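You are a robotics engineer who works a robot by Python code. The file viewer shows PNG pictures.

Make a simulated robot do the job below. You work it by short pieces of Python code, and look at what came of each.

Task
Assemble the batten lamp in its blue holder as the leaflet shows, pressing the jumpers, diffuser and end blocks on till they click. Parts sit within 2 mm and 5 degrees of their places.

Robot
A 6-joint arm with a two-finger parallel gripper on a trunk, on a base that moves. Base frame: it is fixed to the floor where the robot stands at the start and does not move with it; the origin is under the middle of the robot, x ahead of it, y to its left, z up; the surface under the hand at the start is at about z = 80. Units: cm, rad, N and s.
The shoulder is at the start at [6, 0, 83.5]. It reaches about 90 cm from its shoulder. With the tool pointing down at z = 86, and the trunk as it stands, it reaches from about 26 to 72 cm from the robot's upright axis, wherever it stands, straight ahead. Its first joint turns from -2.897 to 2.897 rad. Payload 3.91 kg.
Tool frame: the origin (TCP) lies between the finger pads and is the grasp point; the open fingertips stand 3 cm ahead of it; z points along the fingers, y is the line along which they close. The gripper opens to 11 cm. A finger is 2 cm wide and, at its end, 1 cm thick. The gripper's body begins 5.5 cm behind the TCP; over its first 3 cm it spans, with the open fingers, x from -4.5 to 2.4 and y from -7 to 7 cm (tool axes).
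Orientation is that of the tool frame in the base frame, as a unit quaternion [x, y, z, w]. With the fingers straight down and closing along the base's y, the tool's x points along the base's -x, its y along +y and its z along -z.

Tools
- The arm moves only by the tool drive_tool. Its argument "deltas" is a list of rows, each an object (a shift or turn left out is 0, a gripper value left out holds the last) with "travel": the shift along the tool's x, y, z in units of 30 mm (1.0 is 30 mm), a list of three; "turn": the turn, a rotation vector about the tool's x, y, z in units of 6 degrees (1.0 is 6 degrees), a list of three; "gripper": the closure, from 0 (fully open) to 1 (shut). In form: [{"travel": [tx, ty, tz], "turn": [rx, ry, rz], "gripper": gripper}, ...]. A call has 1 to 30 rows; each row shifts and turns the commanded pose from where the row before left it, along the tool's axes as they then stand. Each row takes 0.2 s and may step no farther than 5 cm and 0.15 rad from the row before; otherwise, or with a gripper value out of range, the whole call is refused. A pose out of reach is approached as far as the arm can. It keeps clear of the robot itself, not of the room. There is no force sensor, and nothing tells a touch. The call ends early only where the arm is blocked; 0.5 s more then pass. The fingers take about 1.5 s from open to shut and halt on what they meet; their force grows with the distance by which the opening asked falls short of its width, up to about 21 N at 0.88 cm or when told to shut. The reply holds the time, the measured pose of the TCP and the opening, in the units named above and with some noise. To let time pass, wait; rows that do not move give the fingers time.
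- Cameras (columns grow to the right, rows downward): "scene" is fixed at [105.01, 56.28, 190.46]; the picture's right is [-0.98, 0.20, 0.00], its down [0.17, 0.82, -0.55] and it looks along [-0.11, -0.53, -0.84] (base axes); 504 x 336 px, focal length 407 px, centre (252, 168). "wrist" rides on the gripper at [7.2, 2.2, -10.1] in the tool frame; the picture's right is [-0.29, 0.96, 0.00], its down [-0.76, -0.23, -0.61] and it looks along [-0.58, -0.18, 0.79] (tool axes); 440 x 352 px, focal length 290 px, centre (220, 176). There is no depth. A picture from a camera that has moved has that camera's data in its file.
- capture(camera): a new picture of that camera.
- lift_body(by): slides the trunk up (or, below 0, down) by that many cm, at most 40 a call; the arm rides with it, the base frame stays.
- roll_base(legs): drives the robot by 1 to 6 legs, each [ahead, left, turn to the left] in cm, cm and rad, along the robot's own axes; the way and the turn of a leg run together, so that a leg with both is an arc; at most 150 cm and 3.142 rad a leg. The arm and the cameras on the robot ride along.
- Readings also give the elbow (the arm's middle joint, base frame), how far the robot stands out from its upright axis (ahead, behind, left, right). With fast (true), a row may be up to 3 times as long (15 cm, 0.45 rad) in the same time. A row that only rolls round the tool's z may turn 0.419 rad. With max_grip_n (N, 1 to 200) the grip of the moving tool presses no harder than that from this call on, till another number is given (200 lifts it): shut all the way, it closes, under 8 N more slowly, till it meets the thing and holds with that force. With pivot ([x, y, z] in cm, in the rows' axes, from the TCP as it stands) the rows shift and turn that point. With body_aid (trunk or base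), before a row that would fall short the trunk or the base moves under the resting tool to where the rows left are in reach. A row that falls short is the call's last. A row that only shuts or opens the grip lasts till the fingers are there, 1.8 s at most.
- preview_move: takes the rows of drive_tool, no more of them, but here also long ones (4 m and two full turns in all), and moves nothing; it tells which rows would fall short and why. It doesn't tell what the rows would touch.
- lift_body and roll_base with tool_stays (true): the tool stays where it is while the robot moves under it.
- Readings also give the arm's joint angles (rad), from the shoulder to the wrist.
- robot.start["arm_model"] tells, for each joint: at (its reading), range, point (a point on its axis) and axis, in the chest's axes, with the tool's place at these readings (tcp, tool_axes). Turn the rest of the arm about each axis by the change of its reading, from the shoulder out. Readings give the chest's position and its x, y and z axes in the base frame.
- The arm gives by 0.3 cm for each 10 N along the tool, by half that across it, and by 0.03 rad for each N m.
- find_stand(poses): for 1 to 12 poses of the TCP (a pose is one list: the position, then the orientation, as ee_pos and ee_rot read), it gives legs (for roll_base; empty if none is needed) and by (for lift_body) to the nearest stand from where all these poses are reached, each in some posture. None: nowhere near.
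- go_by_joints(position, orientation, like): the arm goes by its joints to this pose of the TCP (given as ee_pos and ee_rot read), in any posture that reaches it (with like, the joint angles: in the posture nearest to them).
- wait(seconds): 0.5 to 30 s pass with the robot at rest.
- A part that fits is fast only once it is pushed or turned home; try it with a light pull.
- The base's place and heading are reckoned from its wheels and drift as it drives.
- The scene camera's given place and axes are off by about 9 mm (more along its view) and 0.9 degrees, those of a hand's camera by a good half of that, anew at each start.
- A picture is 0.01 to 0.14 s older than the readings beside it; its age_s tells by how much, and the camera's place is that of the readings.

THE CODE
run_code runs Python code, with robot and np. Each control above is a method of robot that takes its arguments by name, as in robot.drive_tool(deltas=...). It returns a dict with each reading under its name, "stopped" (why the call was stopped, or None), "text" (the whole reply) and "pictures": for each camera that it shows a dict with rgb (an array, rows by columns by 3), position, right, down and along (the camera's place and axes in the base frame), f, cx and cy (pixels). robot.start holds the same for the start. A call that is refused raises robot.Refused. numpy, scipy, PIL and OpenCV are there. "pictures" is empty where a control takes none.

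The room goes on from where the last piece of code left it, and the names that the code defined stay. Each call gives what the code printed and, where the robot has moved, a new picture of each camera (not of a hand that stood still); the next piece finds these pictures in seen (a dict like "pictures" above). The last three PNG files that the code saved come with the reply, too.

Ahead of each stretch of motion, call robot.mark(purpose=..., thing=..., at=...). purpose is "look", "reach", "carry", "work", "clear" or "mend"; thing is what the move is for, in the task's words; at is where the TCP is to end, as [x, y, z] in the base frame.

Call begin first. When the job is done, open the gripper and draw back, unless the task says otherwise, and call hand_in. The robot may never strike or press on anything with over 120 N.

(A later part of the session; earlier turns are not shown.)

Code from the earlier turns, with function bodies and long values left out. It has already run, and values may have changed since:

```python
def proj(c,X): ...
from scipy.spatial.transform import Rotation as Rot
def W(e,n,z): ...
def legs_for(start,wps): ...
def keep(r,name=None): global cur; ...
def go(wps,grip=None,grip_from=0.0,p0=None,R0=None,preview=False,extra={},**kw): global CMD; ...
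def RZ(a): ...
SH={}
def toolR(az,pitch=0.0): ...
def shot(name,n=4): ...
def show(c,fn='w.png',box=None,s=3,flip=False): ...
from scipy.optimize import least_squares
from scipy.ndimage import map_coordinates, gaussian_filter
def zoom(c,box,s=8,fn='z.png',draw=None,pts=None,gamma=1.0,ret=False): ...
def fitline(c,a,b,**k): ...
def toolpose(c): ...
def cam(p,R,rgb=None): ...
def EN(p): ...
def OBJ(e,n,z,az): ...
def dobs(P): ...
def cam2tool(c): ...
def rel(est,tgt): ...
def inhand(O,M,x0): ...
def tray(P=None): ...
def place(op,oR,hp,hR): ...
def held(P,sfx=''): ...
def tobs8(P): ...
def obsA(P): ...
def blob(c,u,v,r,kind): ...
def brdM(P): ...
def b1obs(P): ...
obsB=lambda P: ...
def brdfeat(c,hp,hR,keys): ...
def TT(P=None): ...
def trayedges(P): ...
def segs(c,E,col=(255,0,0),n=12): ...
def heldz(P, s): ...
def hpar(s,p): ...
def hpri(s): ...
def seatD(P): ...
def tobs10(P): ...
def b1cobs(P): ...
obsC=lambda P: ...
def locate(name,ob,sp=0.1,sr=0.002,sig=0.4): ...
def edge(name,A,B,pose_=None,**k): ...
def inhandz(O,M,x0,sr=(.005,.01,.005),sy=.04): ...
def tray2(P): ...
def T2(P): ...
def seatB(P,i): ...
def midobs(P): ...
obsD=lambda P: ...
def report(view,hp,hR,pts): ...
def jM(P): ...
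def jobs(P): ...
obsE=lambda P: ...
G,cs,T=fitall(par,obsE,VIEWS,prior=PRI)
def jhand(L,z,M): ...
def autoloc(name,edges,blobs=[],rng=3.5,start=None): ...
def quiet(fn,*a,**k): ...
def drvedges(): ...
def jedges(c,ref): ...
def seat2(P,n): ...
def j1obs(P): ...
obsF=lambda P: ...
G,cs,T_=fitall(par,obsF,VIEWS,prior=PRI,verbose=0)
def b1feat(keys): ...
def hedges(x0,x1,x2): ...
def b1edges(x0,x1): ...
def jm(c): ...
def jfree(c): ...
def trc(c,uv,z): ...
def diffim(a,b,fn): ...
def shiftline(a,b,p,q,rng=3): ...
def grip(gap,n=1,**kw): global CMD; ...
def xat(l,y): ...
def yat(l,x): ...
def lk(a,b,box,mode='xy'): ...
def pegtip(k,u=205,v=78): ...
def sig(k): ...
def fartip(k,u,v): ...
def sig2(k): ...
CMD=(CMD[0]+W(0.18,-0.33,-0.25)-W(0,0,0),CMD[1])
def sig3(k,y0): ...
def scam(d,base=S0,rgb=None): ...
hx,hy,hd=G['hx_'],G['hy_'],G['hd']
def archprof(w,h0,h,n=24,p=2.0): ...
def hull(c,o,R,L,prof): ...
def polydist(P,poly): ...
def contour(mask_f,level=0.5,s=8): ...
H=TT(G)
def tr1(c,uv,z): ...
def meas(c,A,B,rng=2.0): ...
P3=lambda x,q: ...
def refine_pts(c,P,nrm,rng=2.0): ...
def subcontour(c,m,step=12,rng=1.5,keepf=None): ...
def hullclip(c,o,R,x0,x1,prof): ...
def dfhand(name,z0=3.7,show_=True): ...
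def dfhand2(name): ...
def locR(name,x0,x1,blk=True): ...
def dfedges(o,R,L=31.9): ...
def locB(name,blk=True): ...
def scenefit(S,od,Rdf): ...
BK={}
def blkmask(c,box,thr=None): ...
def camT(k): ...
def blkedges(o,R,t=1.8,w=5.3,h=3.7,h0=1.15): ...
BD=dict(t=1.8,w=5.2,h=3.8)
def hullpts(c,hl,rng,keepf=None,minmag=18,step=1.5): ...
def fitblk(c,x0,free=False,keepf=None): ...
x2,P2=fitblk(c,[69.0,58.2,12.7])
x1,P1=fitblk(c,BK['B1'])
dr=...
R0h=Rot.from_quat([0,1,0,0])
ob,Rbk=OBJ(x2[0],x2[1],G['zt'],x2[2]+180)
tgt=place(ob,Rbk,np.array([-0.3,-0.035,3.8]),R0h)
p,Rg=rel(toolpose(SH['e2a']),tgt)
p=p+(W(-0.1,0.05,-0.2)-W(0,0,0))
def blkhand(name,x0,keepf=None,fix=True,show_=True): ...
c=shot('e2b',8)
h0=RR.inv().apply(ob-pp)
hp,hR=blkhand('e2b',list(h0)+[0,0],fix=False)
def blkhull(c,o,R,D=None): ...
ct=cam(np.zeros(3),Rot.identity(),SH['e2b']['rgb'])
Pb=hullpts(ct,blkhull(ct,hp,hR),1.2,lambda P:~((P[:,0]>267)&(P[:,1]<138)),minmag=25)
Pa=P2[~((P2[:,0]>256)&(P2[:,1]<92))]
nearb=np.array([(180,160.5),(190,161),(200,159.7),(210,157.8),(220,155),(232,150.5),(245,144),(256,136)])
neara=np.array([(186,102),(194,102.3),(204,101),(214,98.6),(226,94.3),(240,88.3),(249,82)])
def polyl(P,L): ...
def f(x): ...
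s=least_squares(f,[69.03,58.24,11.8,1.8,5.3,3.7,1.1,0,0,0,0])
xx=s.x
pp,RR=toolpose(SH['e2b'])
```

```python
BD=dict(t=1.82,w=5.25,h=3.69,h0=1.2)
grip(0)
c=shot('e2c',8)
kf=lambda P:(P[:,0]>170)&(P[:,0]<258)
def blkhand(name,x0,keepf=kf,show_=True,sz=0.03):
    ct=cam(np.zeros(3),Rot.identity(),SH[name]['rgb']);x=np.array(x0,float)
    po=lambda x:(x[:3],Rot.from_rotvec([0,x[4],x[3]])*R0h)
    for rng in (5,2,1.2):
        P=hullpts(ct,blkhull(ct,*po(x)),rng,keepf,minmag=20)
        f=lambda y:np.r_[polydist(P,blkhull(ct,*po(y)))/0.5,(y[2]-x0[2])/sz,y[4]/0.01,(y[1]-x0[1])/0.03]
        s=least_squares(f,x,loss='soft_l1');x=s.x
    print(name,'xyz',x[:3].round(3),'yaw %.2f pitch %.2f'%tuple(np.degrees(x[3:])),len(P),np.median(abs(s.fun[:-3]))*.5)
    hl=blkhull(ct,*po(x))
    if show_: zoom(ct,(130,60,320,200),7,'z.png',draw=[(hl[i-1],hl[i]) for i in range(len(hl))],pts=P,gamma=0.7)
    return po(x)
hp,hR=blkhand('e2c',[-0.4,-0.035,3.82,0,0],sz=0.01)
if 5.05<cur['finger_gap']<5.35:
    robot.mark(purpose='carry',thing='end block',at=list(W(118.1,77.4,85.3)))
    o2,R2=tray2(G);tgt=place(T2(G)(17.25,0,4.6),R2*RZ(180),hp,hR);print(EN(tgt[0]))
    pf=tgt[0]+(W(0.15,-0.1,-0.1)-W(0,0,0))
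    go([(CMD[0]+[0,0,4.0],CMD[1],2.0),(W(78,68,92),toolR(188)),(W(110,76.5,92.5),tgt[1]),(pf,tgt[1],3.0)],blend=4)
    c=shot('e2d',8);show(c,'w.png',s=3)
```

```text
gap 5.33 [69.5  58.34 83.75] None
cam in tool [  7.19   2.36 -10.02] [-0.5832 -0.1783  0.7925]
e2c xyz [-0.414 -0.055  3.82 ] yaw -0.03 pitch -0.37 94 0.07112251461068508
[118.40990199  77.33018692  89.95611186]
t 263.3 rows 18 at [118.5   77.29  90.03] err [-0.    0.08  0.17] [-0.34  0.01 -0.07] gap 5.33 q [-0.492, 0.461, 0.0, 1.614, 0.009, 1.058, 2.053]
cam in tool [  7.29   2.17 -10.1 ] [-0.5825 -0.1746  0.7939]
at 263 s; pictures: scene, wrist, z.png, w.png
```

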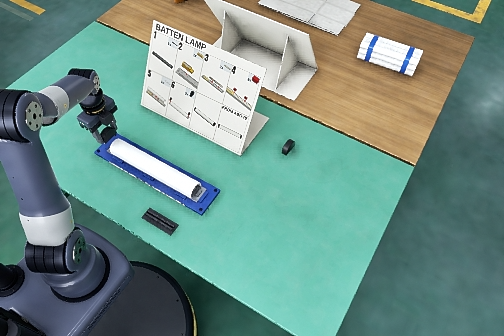

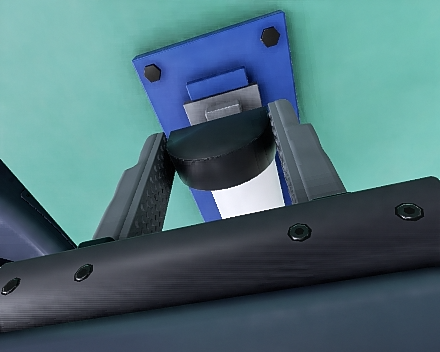

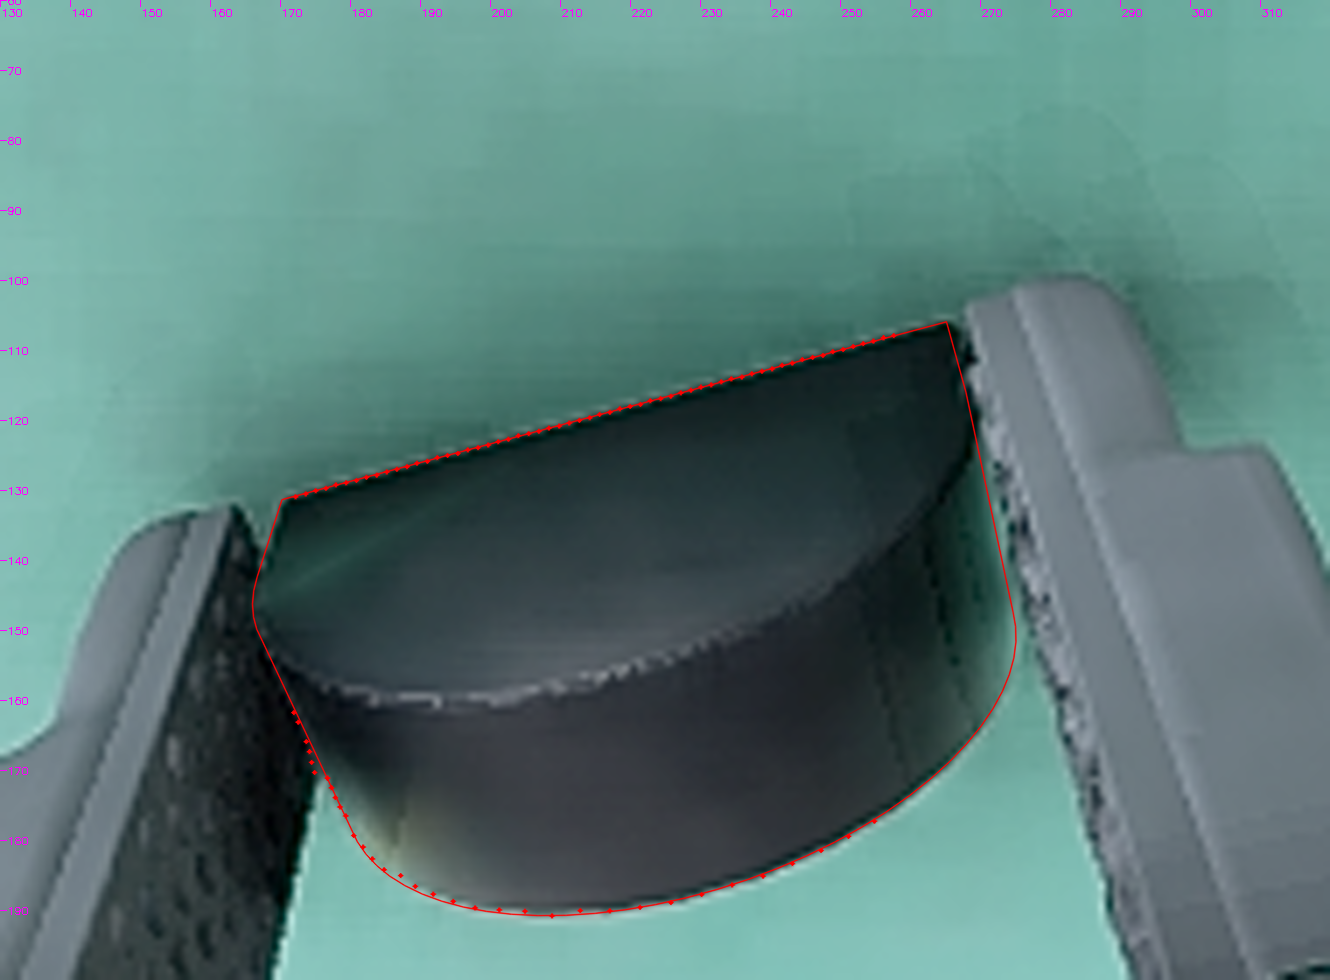

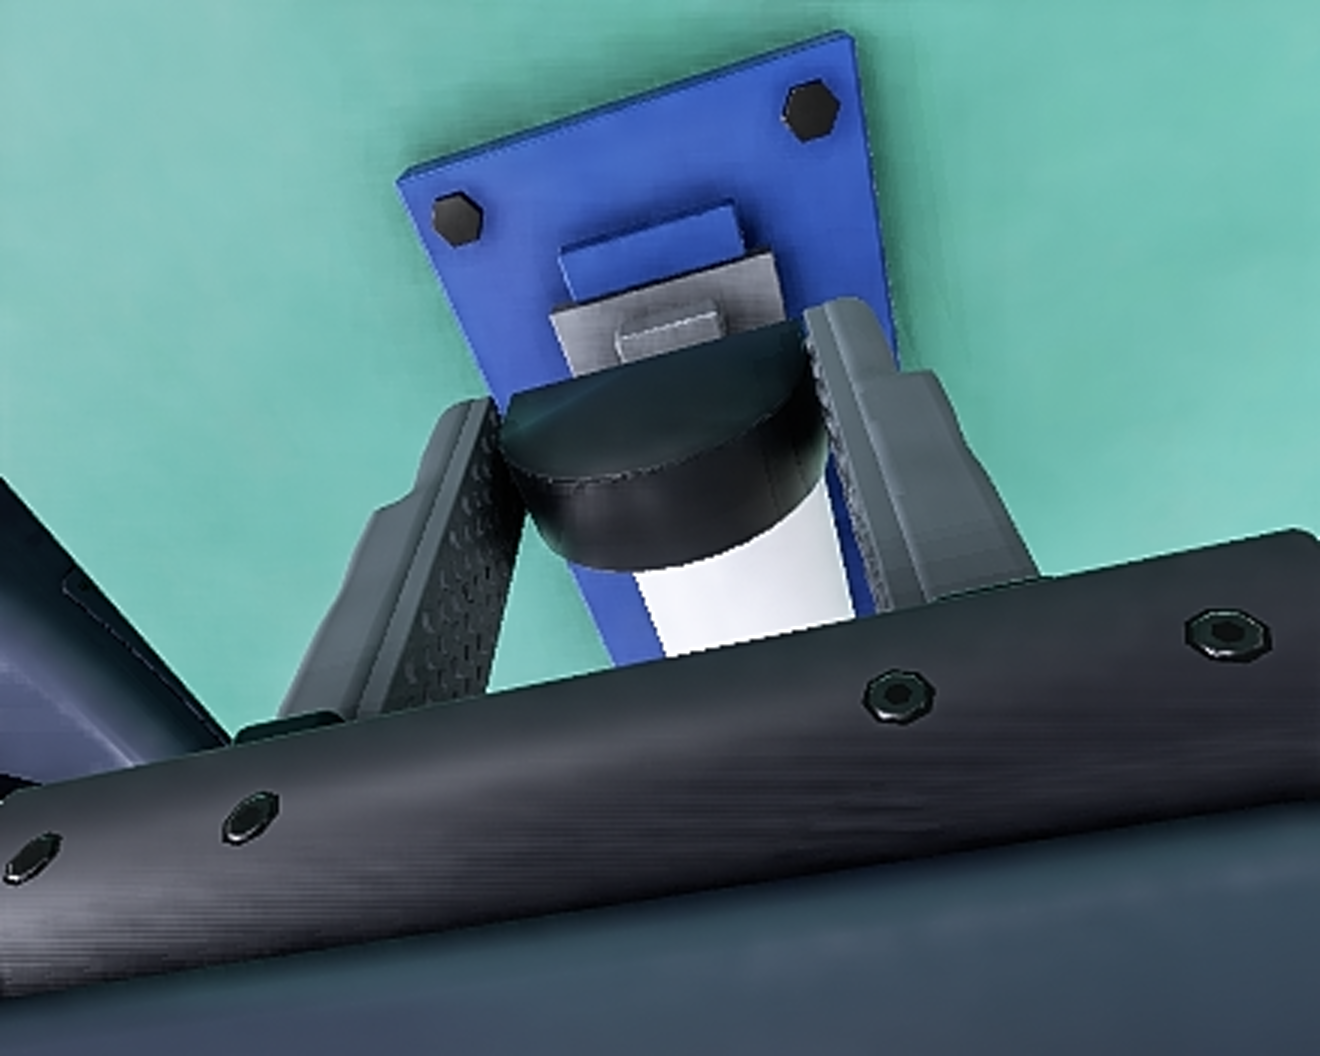

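```python
def endedges(sg,ymax=2.4,side=(21.2,17.5)):
    return [(H(sg*hx,4.6,-hd),H(sg*hx,-4.6,-hd)),(H(sg*side[0],hy,-hd),H(sg*side[1],hy,-hd)),(H(sg*side[0],-hy,-hd),H(sg*side[1],-hy,-hd))]
E=endedges(1,side=(21.2,17.2))+[(H(11,hy,-hd),H(7,hy,-hd))]
ps=autoloc('e2d',E,rng=2.5);c=cam(*ps,SH['e2d']['rgb']);print(EN(ps[0]))
dr=segs(c,E,n=5)
for nm,A,B in [('tray end',(18,2.4,0),(18,-2.4,0)),('trayL',(17.9,2.6,0),(16.5,2.6,0)),('trayR',(17.9,-2.6,0),(16.5,-2.6,0)),('lug base',(17.4,1.0,0),(17.4,-1.0,0)),('lug top near',(17.33,1.0,.93),(17.33,-1.0,.93)),('dfL',(9.5,2.55,1.9),(6.8,2.55,1.9)),('dfR',(11,-2.6,1.2),(7,-2.6,1.2))]:
    a,b,l=meas(c,A,B,1.5);print(nm,a,b);dr.append((*l,(0,255,0)))
zoom(c,(120,0,310,140),8,'z.png',draw=dr)
nbline=lambda k:fitline(SH[k],(176,129.3),(258,107.6),rng=3,trim=1,step=1)
print(nbline('e2c'),nbline('e2d'))
report('e2d',hp,hR,{'c':np.zeros(3),'top':np.array([0,0,3.7])})
```

```text
shift [-0.11  0.02  0.09] [0.02 0.   0.03] res [-0.1 -0.  -0.1 -0.1 -0.   0.1  0.1 -0. ]
[118.43047483  77.3208768   90.12445078]
tray end [17.87   2.412] [17.852 -2.408]
trayL [17.894  2.654] [16.495  2.641]
trayR [17.903 -2.556] [16.502 -2.558]
lug base [17.386  1.001] [17.355 -1.   ]
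lug top near [17.455  0.992] [17.423 -1.001]
dfL [9.506 2.523] [6.802 2.544]
dfR [11.    -2.626] [ 7.001 -2.626]
(array([176.1507329, 129.8607603]), array([258.06566853, 107.84430187])) (array([176.15236507, 129.86715096]), array([258.06879403, 107.85607382]))
c [17.283 -0.026  4.767]
top [ 1.7271e+01 -1.0000e-02  8.4670e+00]
tilt [-0.25 -0.19  0.02]
at 263 s; pictures: z.png
```

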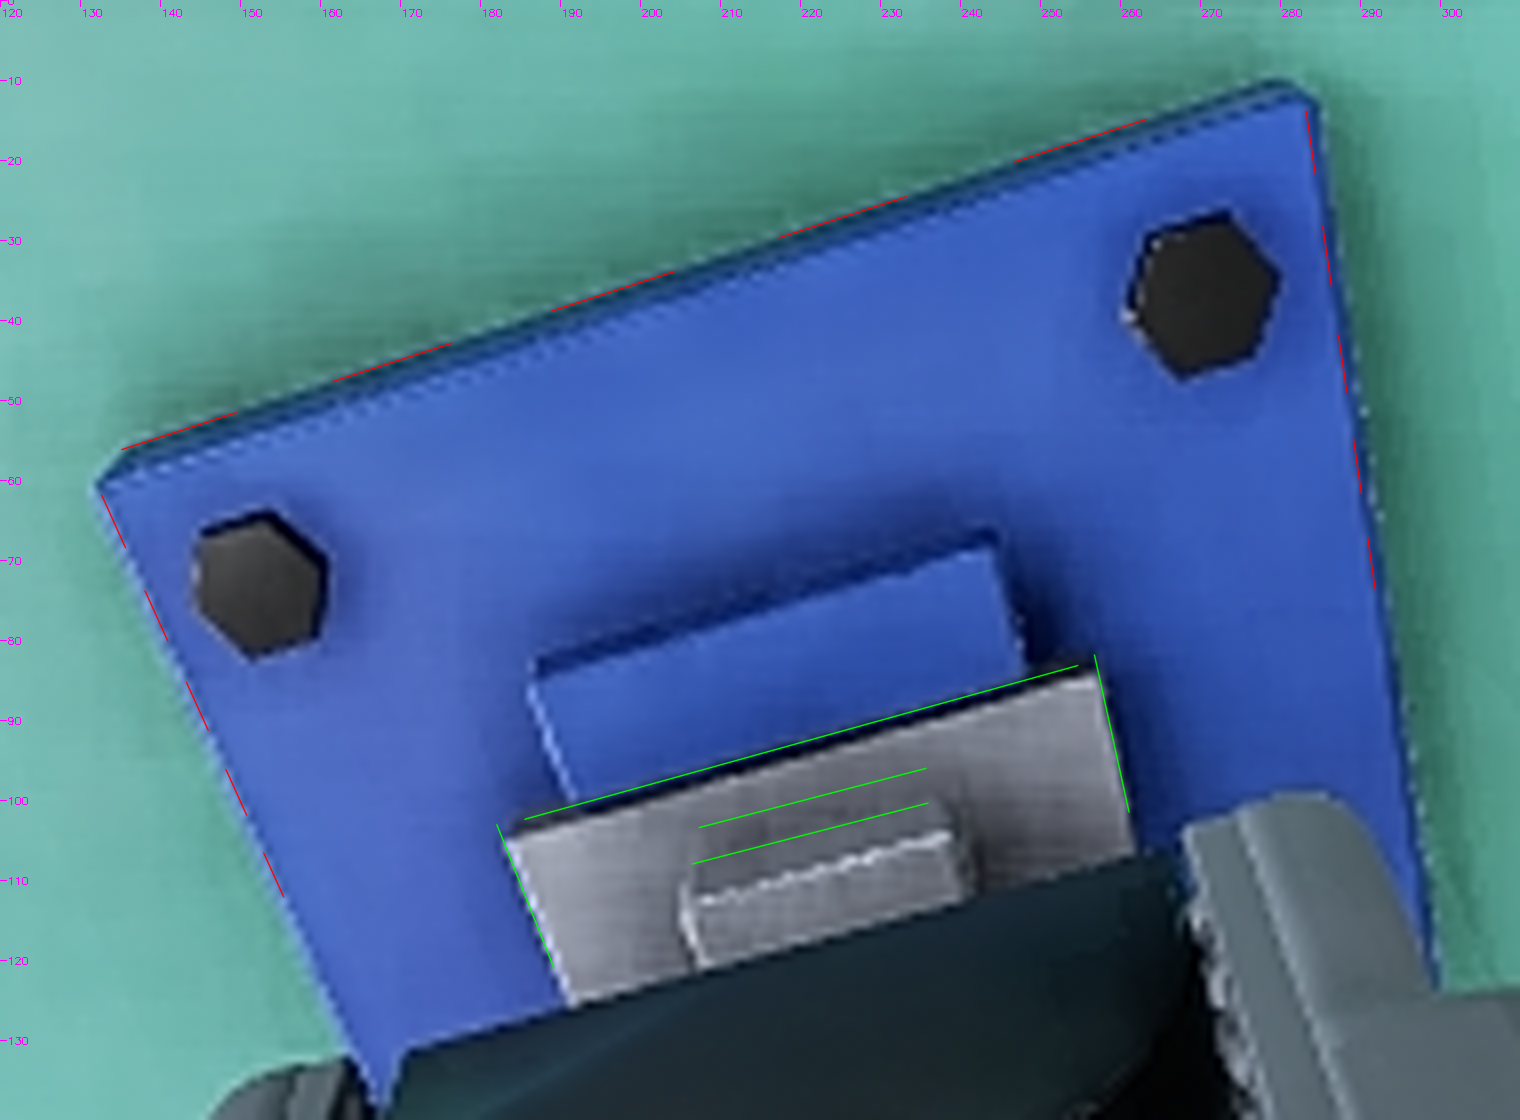

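```python
zb=G['zt']-G['z']
def endedges(sg,side=(21.2,17.5)):
    return [(H(sg*hx,4.6,zb),H(sg*hx,-4.6,zb)),(H(sg*side[0],hy,-hd),H(sg*side[1],hy,-hd)),(H(sg*side[0],-hy,-hd),H(sg*side[1],-hy,-hd))]
E=endedges(1,side=(21.2,17.2))+[(H(11,hy,-hd),H(7,hy,-hd))]
ps=autoloc('e2d',E,rng=3);c=cam(*ps,SH['e2d']['rgb']);print(EN(ps[0]))
dr=segs(c,E+[(H(hx,4.6,-hd),H(hx,-4.6,-hd))],n=5)
for nm,A,B in [('tray end',(18,2.4,0),(18,-2.4,0)),('trayL',(17.9,2.6,0),(16.5,2.6,0)),('trayR',(17.9,-2.6,0),(16.7,-2.6,0))]:
    a,b,l=meas(c,A,B,1.5);print(nm,a,b);dr.append((*l,(0,255,0)))
for q,z in (((207,112.7),.93),((238.5,104.2),.93),((205.3,110),0.7),((240.5,103),.7),((206,107.3),0),((237,99.3),0)): print(q,tr1(c,q,z))
print('bolts',tr1(c,(152.3,74),-hd+.3),tr1(c,(270.3,37.3),-hd+.3))
zoom(c,(120,0,310,140),8,'z.png',draw=dr)
report('e2d',hp,hR,{'c':np.zeros(3)})
```

```text
shift [0.06 0.02 0.09] [-0.   -0.02  0.02] res [-0.   0.1 -0.1 -0.1  0.   0.1  0.   0. ]
[118.59733066  77.31972646  90.12215909]
tray end [17.896  2.409] [17.92  -2.405]
trayL [17.895  2.65 ] [16.495  2.642]
trayR [17.903 -2.553] [16.702 -2.559]
(207, 112.7) [17.303  1.062  0.93 ]
(238.5, 104.2) [17.299 -1.091  0.93 ]
(205.3, 110) [17.424  1.154  0.7  ]
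(240.5, 103) [17.249 -1.223  0.7  ]
(206, 107.3) [17.32   1.176  0.   ]
(237, 99.3) [17.283 -1.02   0.   ]
bolts [20.366  3.91  -0.331] [20.392 -3.918 -0.331]
c [17.452 -0.026  4.764]
tilt [-0.24 -0.22  0.01]
at 263 s; pictures: z.png
```

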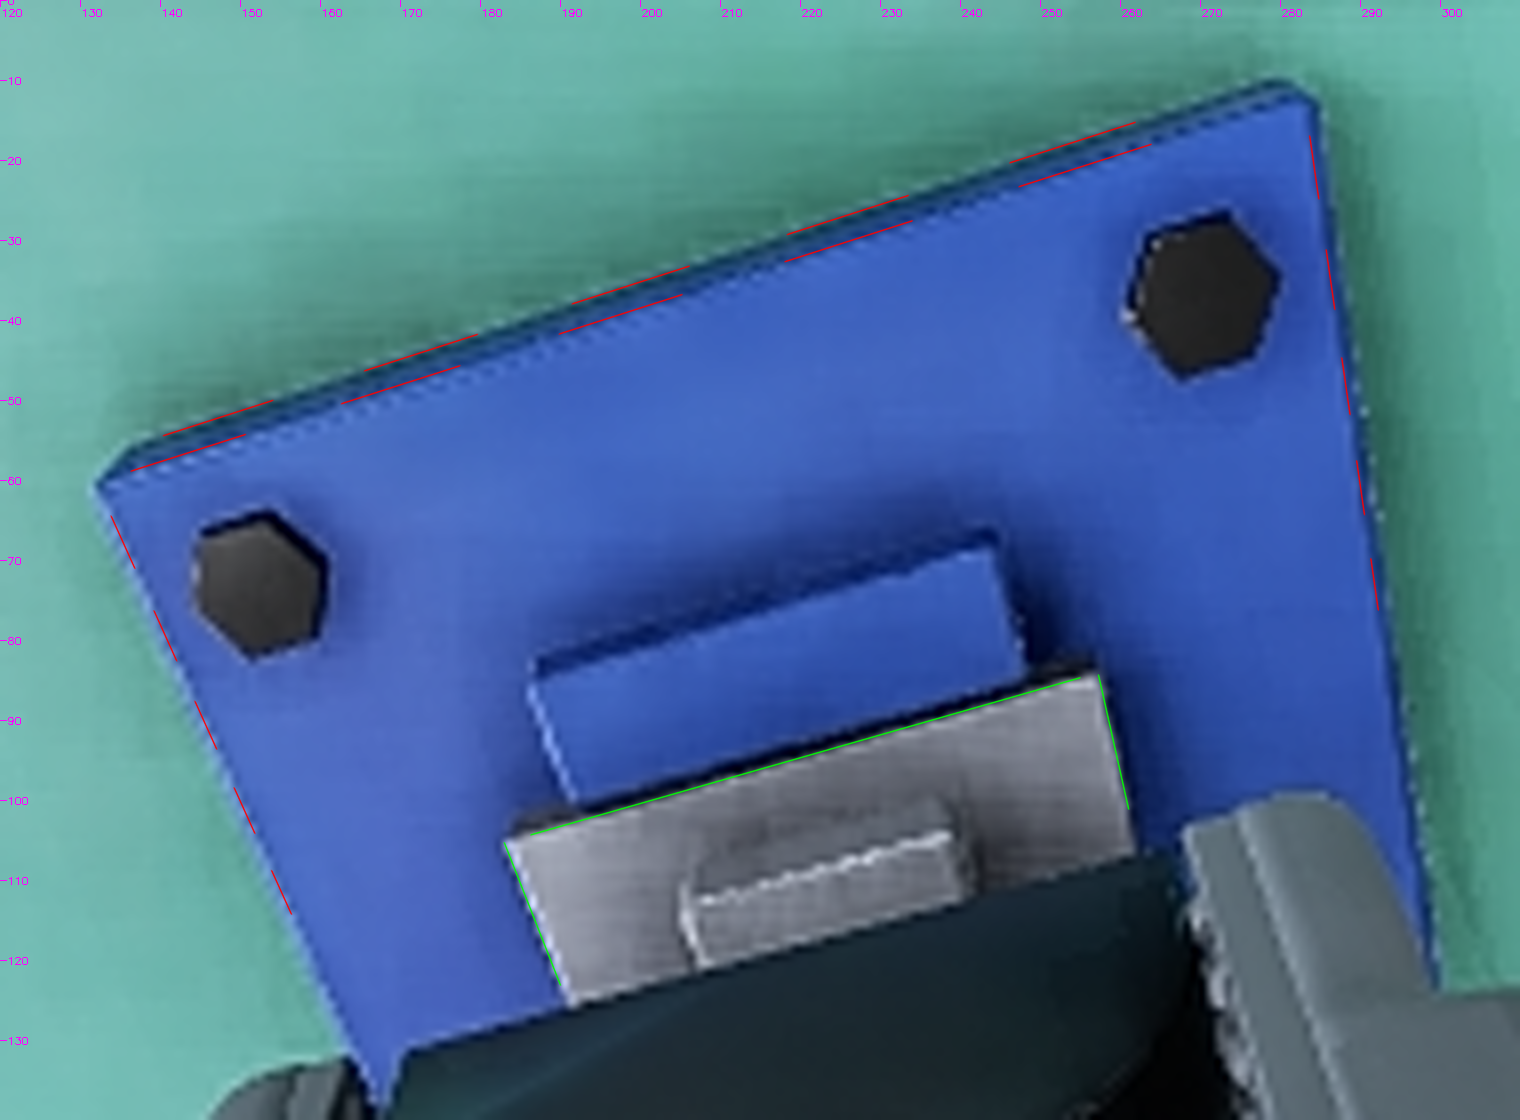

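```python
G.update(sx=-0.05,sy=-0.01,sa=0.18)
o2,R2=tray2(G);tgt=place(T2(G)(17.1,0,1.35),R2*RZ(180),hp,hR);p,Re=rel(T['e2d'],tgt);print(EN(p),EN(CMD[0]))
go([(p+[0,0,2.6],Re,0.8),(p,Re,1.2)],blend=0.3)
c=shot('e2e',8)
E=endedges(1,side=(21.0,17.6))
ps=autoloc('e2e',E,rng=3);c=cam(*ps,SH['e2e']['rgb']);print(EN(ps[0]))
dr=segs(c,E,n=5)
for nm,A,B in [('tray end',(17.92,2.2,0),(17.92,-2.2,0))]:
    a,b,l=meas(c,A,B,1.5);print(nm,a,b);dr.append((*l,(0,255,0)))
print(nbline('e2e'));report('e2e',hp,hR,{'c':np.zeros(3)})
zoom(c,(100,0,320,225),6,'z.png',draw=dr,gamma=0.8)
```

```text
[118.132588    77.26152918  86.44006464] [118.55990199  77.23018692  89.85611186]
t 265.2 rows 5 at [118.11  77.31  86.68] err [0.02 0.05 0.24] [-0.71 -0.08  0.05] gap 5.33 q [-0.48, 0.511, 0.0, 1.663, 0.01, 0.958, 2.039]
cam in tool [  7.08   2.14 -10.13] [-0.583  -0.1751  0.7933]
shift [-0.02  0.08 -0.02] [ 0.01 -0.    0.05] res [ 0.  -0.  -0.1  0.1 -0.7  0.7]
[118.02089797  77.41550288  86.68277842]
tray end [17.907  2.201] [17.933 -2.199]
(array([176.1616773 , 129.90142906]), array([258.07676622, 107.88556593]))
c [16.968  0.048  1.325]
tilt [-0.23 -0.26  0.08]
at 265 s; pictures: scene, wrist, z.png
```

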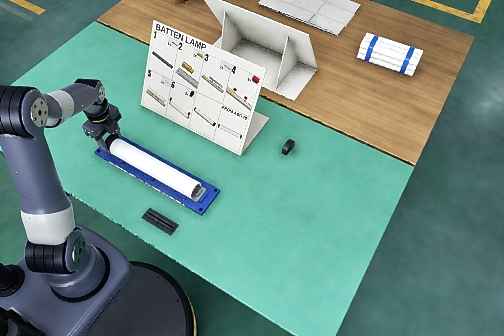

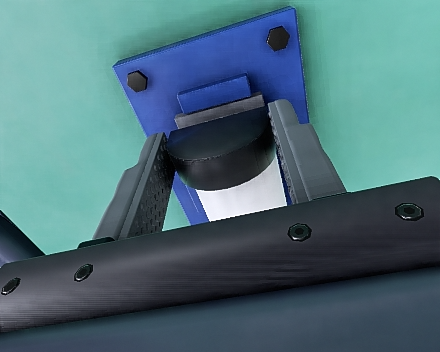

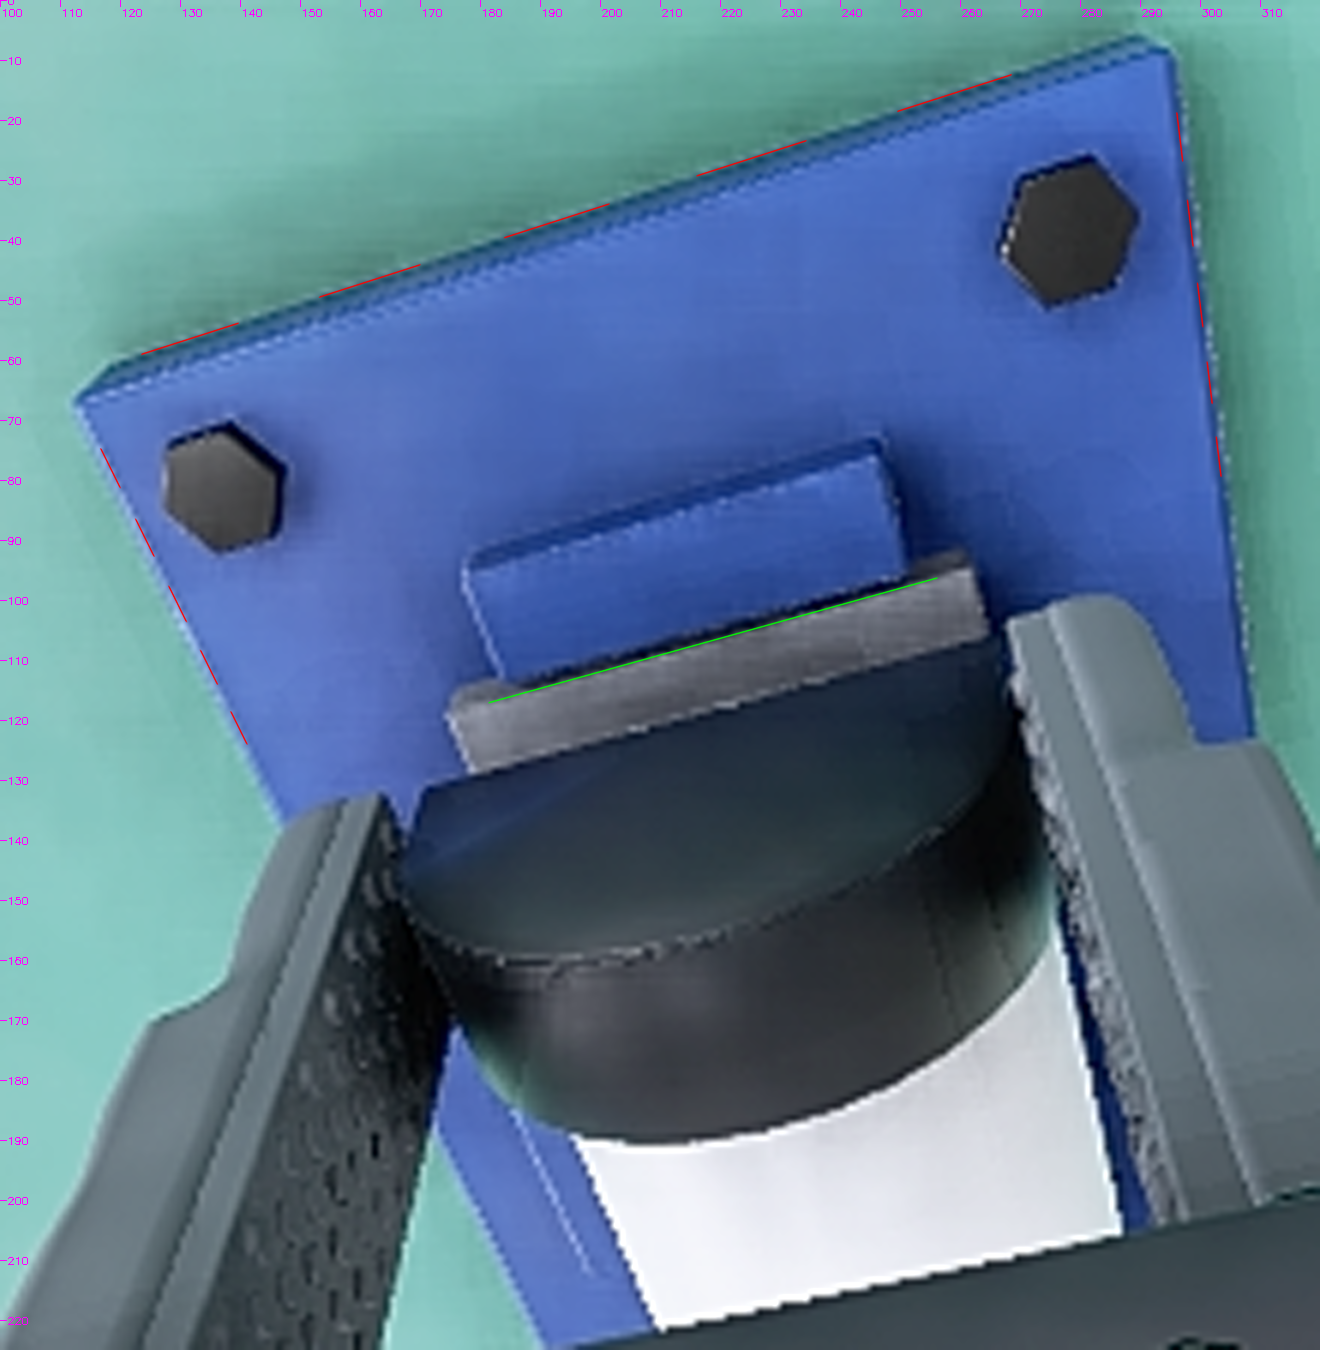

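```python
robot.mark(purpose='work',thing='end block',at=list(W(118.05,77.38,85.35)))
pe=CMD[0]+(W(0.05,-0.02,0)-W(0,0,0))
go([(np.r_[pe[:2],85.05],Re,0.35)])
def endchk(name,sg=1,show_=True):
    E=endedges(sg,side=(21.0,17.9));ps=quiet(autoloc,name,E,rng=3);c=cam(*ps,SH[name]['rgb'])
    l=nbline(name);print(name,EN(ps[0]).round(2),'nb %.2f'%yat(l,217));report(name,hp,hR,{'c':np.zeros(3)})
    if show_: zoom(c,(100,0,320,225),6,'z.png',draw=segs(c,E,n=5),gamma=0.8)
shot('e2f',8);endchk('e2f')
```

```text
t 266.7 rows 6 at [118.16  77.32  85.42] err [0.04 0.07 0.37] [-0.52  0.09  0.05] gap 5.33 q [-0.483, 0.538, 0.0, 1.667, 0.007, 0.932, 2.046]
cam in tool [  7.13   2.32 -10.22] [-0.5815 -0.1775  0.7939]
e2f [118.1   77.38  85.51] nb 118.89
c [17.039  0.021  0.149]
tilt [-0.13 -0.07  0.03]
at 267 s; pictures: scene, wrist, z.png
```

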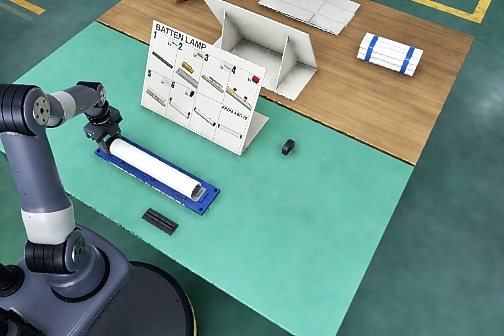

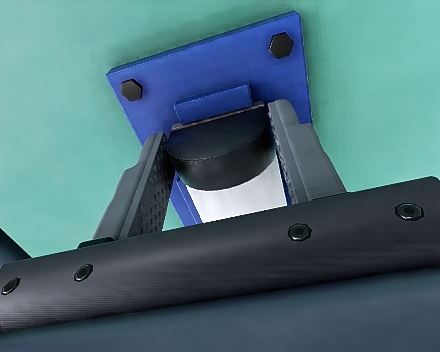

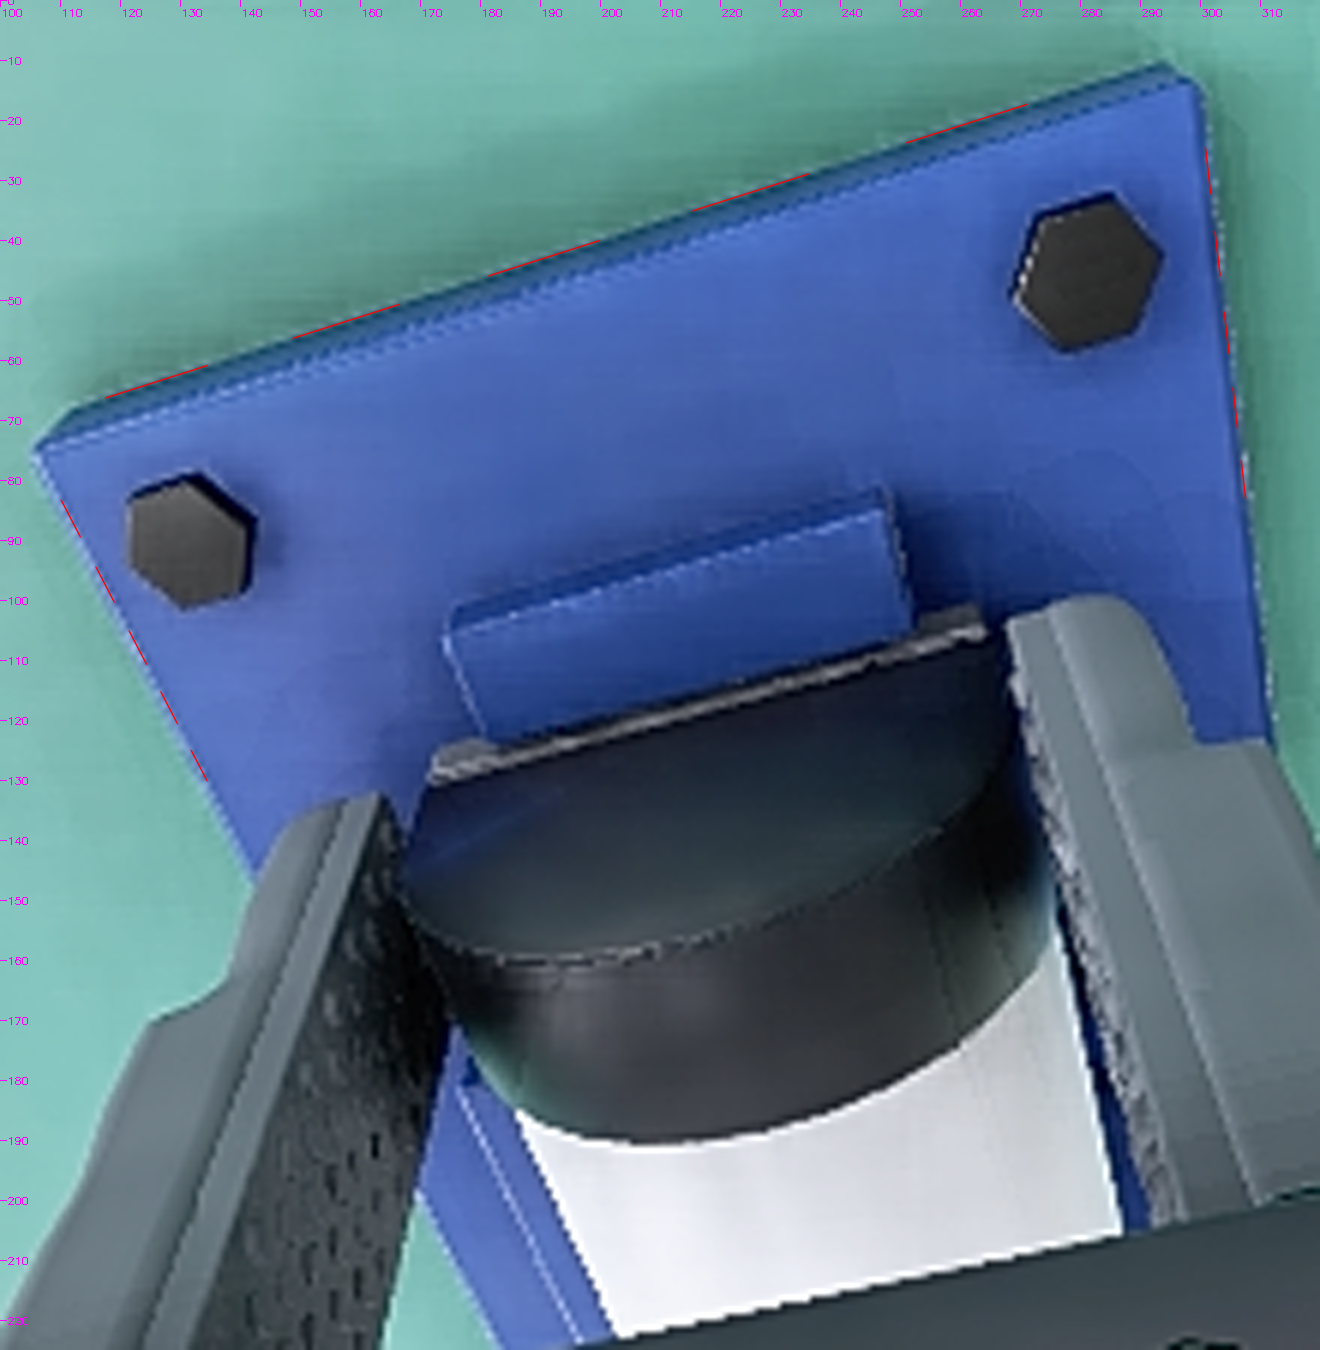

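```python
go([(np.r_[pe[:2],84.3],Re,0.25)])
shot('e2g',8);endchk('e2g')
def zchg(a,b):
    l=lk(a,b,((110,84),(134,128),4),'x')[0];r=lk(a,b,((301,25),(308,85),4),'x')[0];print(a,b,'holderL',l,'holderR',r,'dz %.3f'%(-(r-l)/183*14.7),'bolts',lk(a,b,(118,76,146,104)),lk(a,b,(266,29,296,61)),'block',lk(a,b,(200,178,255,194)))
zchg('e2f','e2g')
```

```text
t 267.8 rows 5 at [118.16  77.32  85.41] err [0.04 0.07 1.11] [-0.52  0.09  0.05] gap 5.33 q [-0.483, 0.539, 0.0, 1.665, 0.007, 0.932, 2.046]
cam in tool [  7.13   2.32 -10.22] [-0.5813 -0.1771  0.7942]
e2g [118.1   77.37  85.5 ] nb 118.91
c [1.7039e+01 1.1000e-02 1.3900e-01]
tilt [-0.15 -0.08  0.02]
e2f e2g holderL -0.39 holderR -0.23 dz -0.013 bolts [-0.24  0.13] [-0.25 -0.  ] block [-0.1  -0.01]
at 268 s; pictures: scene, wrist, z.png
```

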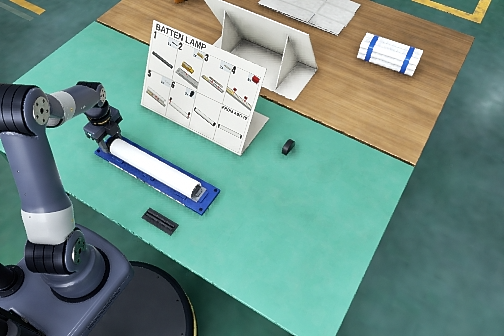

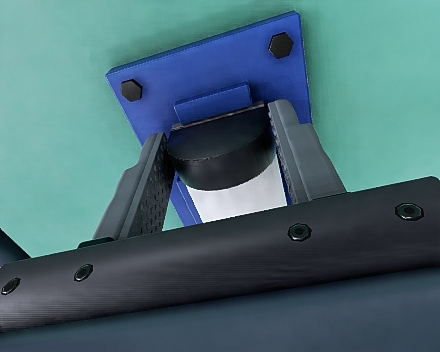

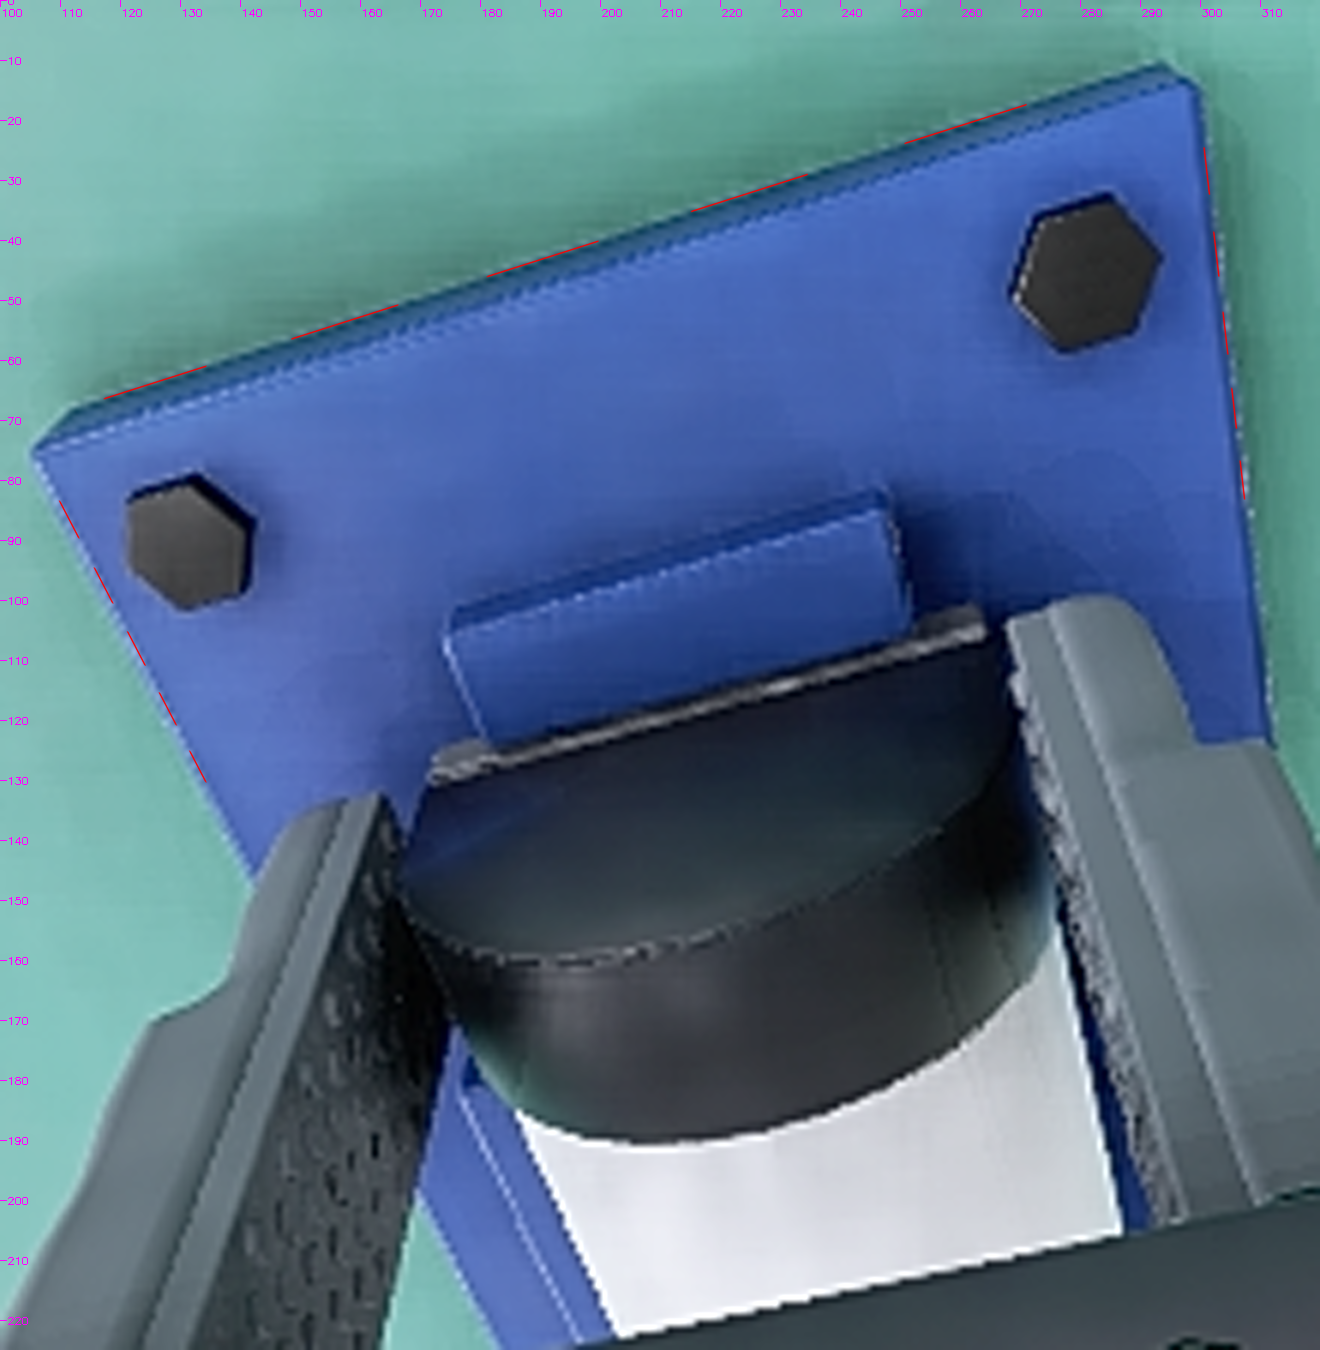

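```python
go([(np.r_[pe[:2],85.2],Re,0.5)])
grip(0,max_grip_n=1.1)
shot('e2h',8);endchk('e2h',show_=False)
go([(np.r_[pe[:2],85.72],Re,0.2)])
shot('e2i',8);zchg('e2h','e2i')
diffim('e2h','e2i','d1.png');zoom(SH['e2i'],(100,0,320,225),6,'z.png',gamma=0.8)
```

```text
t 268.8 rows 4 at [118.15  77.29  85.42] err [0.02 0.06 0.22] [-0.56 -0.02  0.05] gap 5.32 q [-0.482, 0.534, 0.0, 1.669, 0.009, 0.932, 2.042]
gap 5.4 [118.15  77.29  85.41] None
cam in tool [  7.08   2.2  -10.21] [-0.5819 -0.1767  0.7939]
e2h [118.1   77.35  85.5 ] nb 118.94
c [ 1.7039e+01 -8.0000e-03  1.4700e-01]
tilt [-0.13 -0.16  0.  ]
t 270.6 rows 5 at [118.02  77.26  85.86] err [-0.1   0.13  0.14] [-0.45 -0.06  0.05] gap 5.4 q [-0.48, 0.529, 0.0, 1.665, 0.01, 0.939, 2.04]
cam in tool [  7.2    2.13 -10.08] [-0.5805 -0.1769  0.7947]
e2h e2i holderL 2.21 holderR -1.57 dz 0.304 bolts [ 0.96 -2.46] [-1.47 -2.21] block [-0.12 -0.59]
at 271 s; pictures: scene, wrist, d1.png, z.png
```

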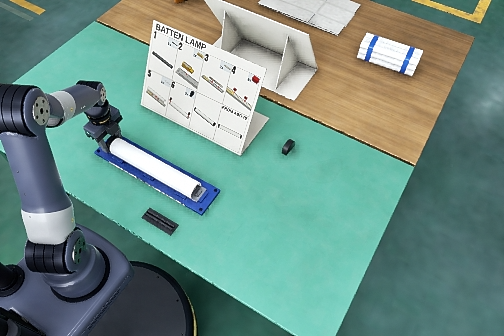

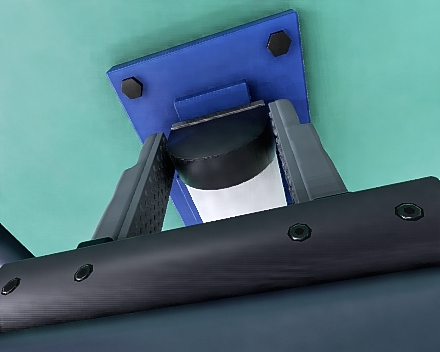

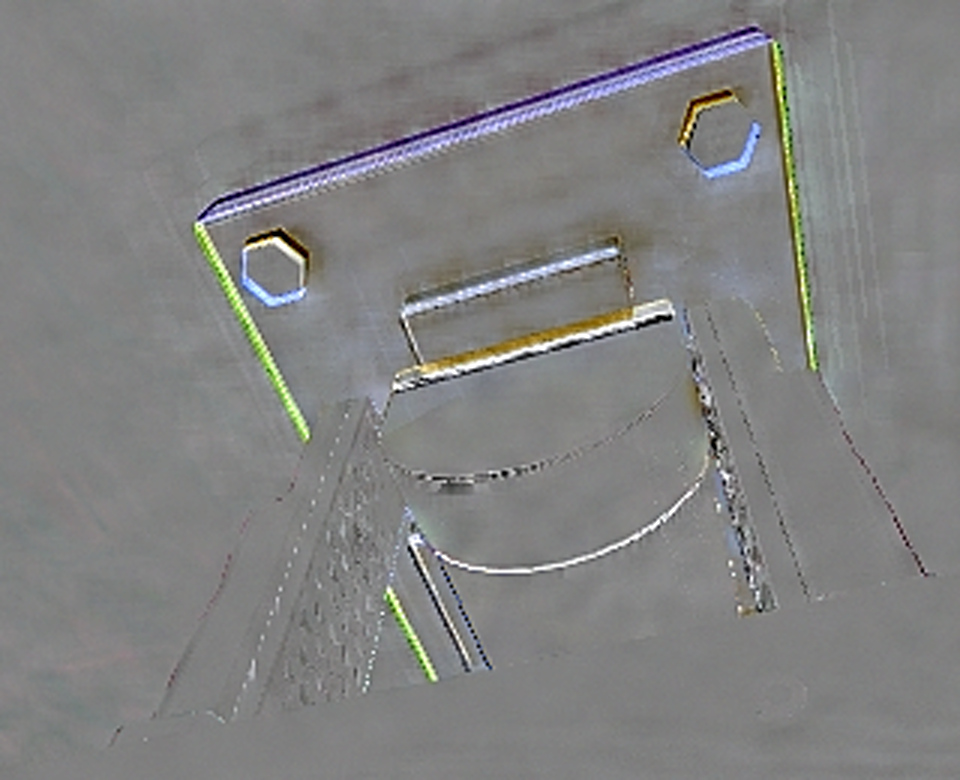

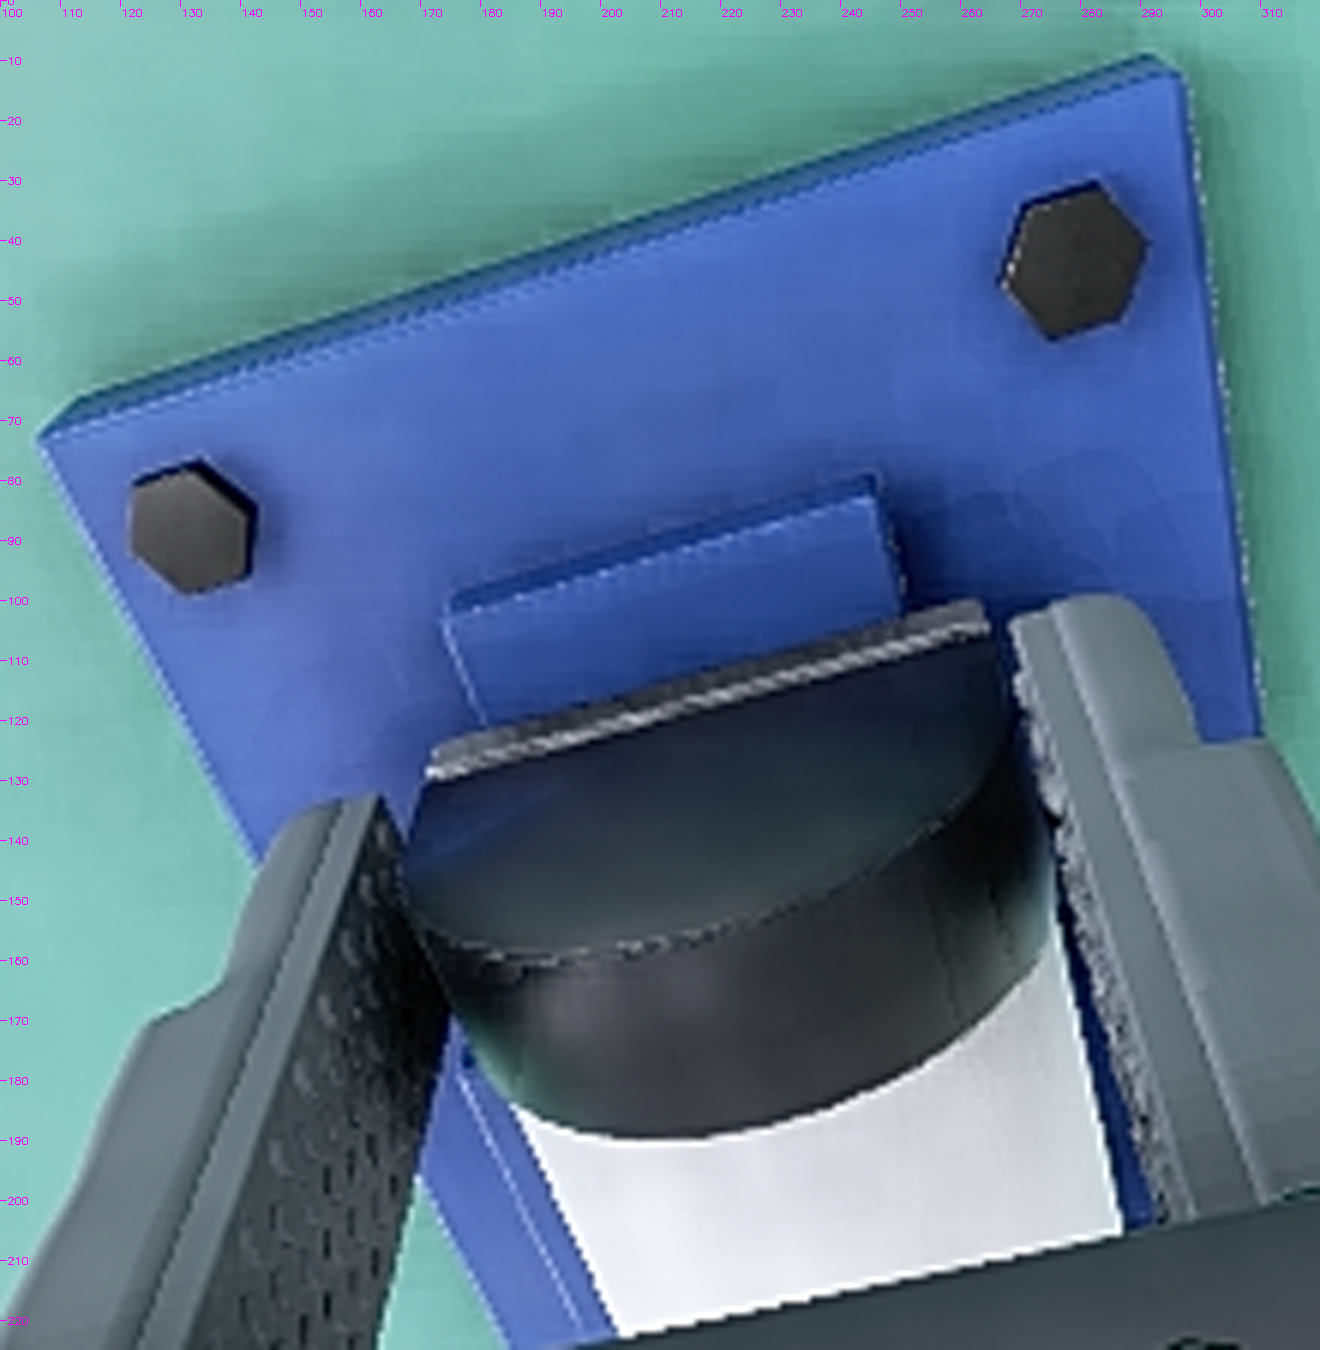

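```python
robot.mark(purpose='clear',thing='end block',at=list(W(112,77,96)))
go([(np.r_[pe[:2],85.15],Re,0.3)])
grip(6.4,max_grip_n=200)
shot('e2j',8);zchg('e2h','e2j');zoom(SH['e2j'],(100,0,320,225),6,'z.png',gamma=0.8)
print(cur['robot x, y, heading']);lg=legs_for(cur['robot x, y, heading'],[(74.5,119.2,-90.5)]);print(lg)
```

```text
t 271.5 rows 4 at [118.07  77.19  85.58] err [-0.11  0.04  0.43] [-0.52  0.09  0.05] gap 5.4 q [-0.482, 0.534, 0.0, 1.669, 0.009, 0.93, 2.042]
gap 6.39 [117.91  77.34  85.43] None
cam in tool [  7.29   2.17 -10.2 ] [-0.5799 -0.1769  0.7953]
e2h e2j holderL -0.18 holderR 1.74 dz -0.154 bolts [-0.35 -0.86] [ 1.29 -1.71] block [-0.51  0.36]
[154.24, 19.46, -2.336]
[[0.9651717672541502, -24.39787178631091, 0.000749460831587001]]
at 273 s; pictures: scene, wrist, z.png
```

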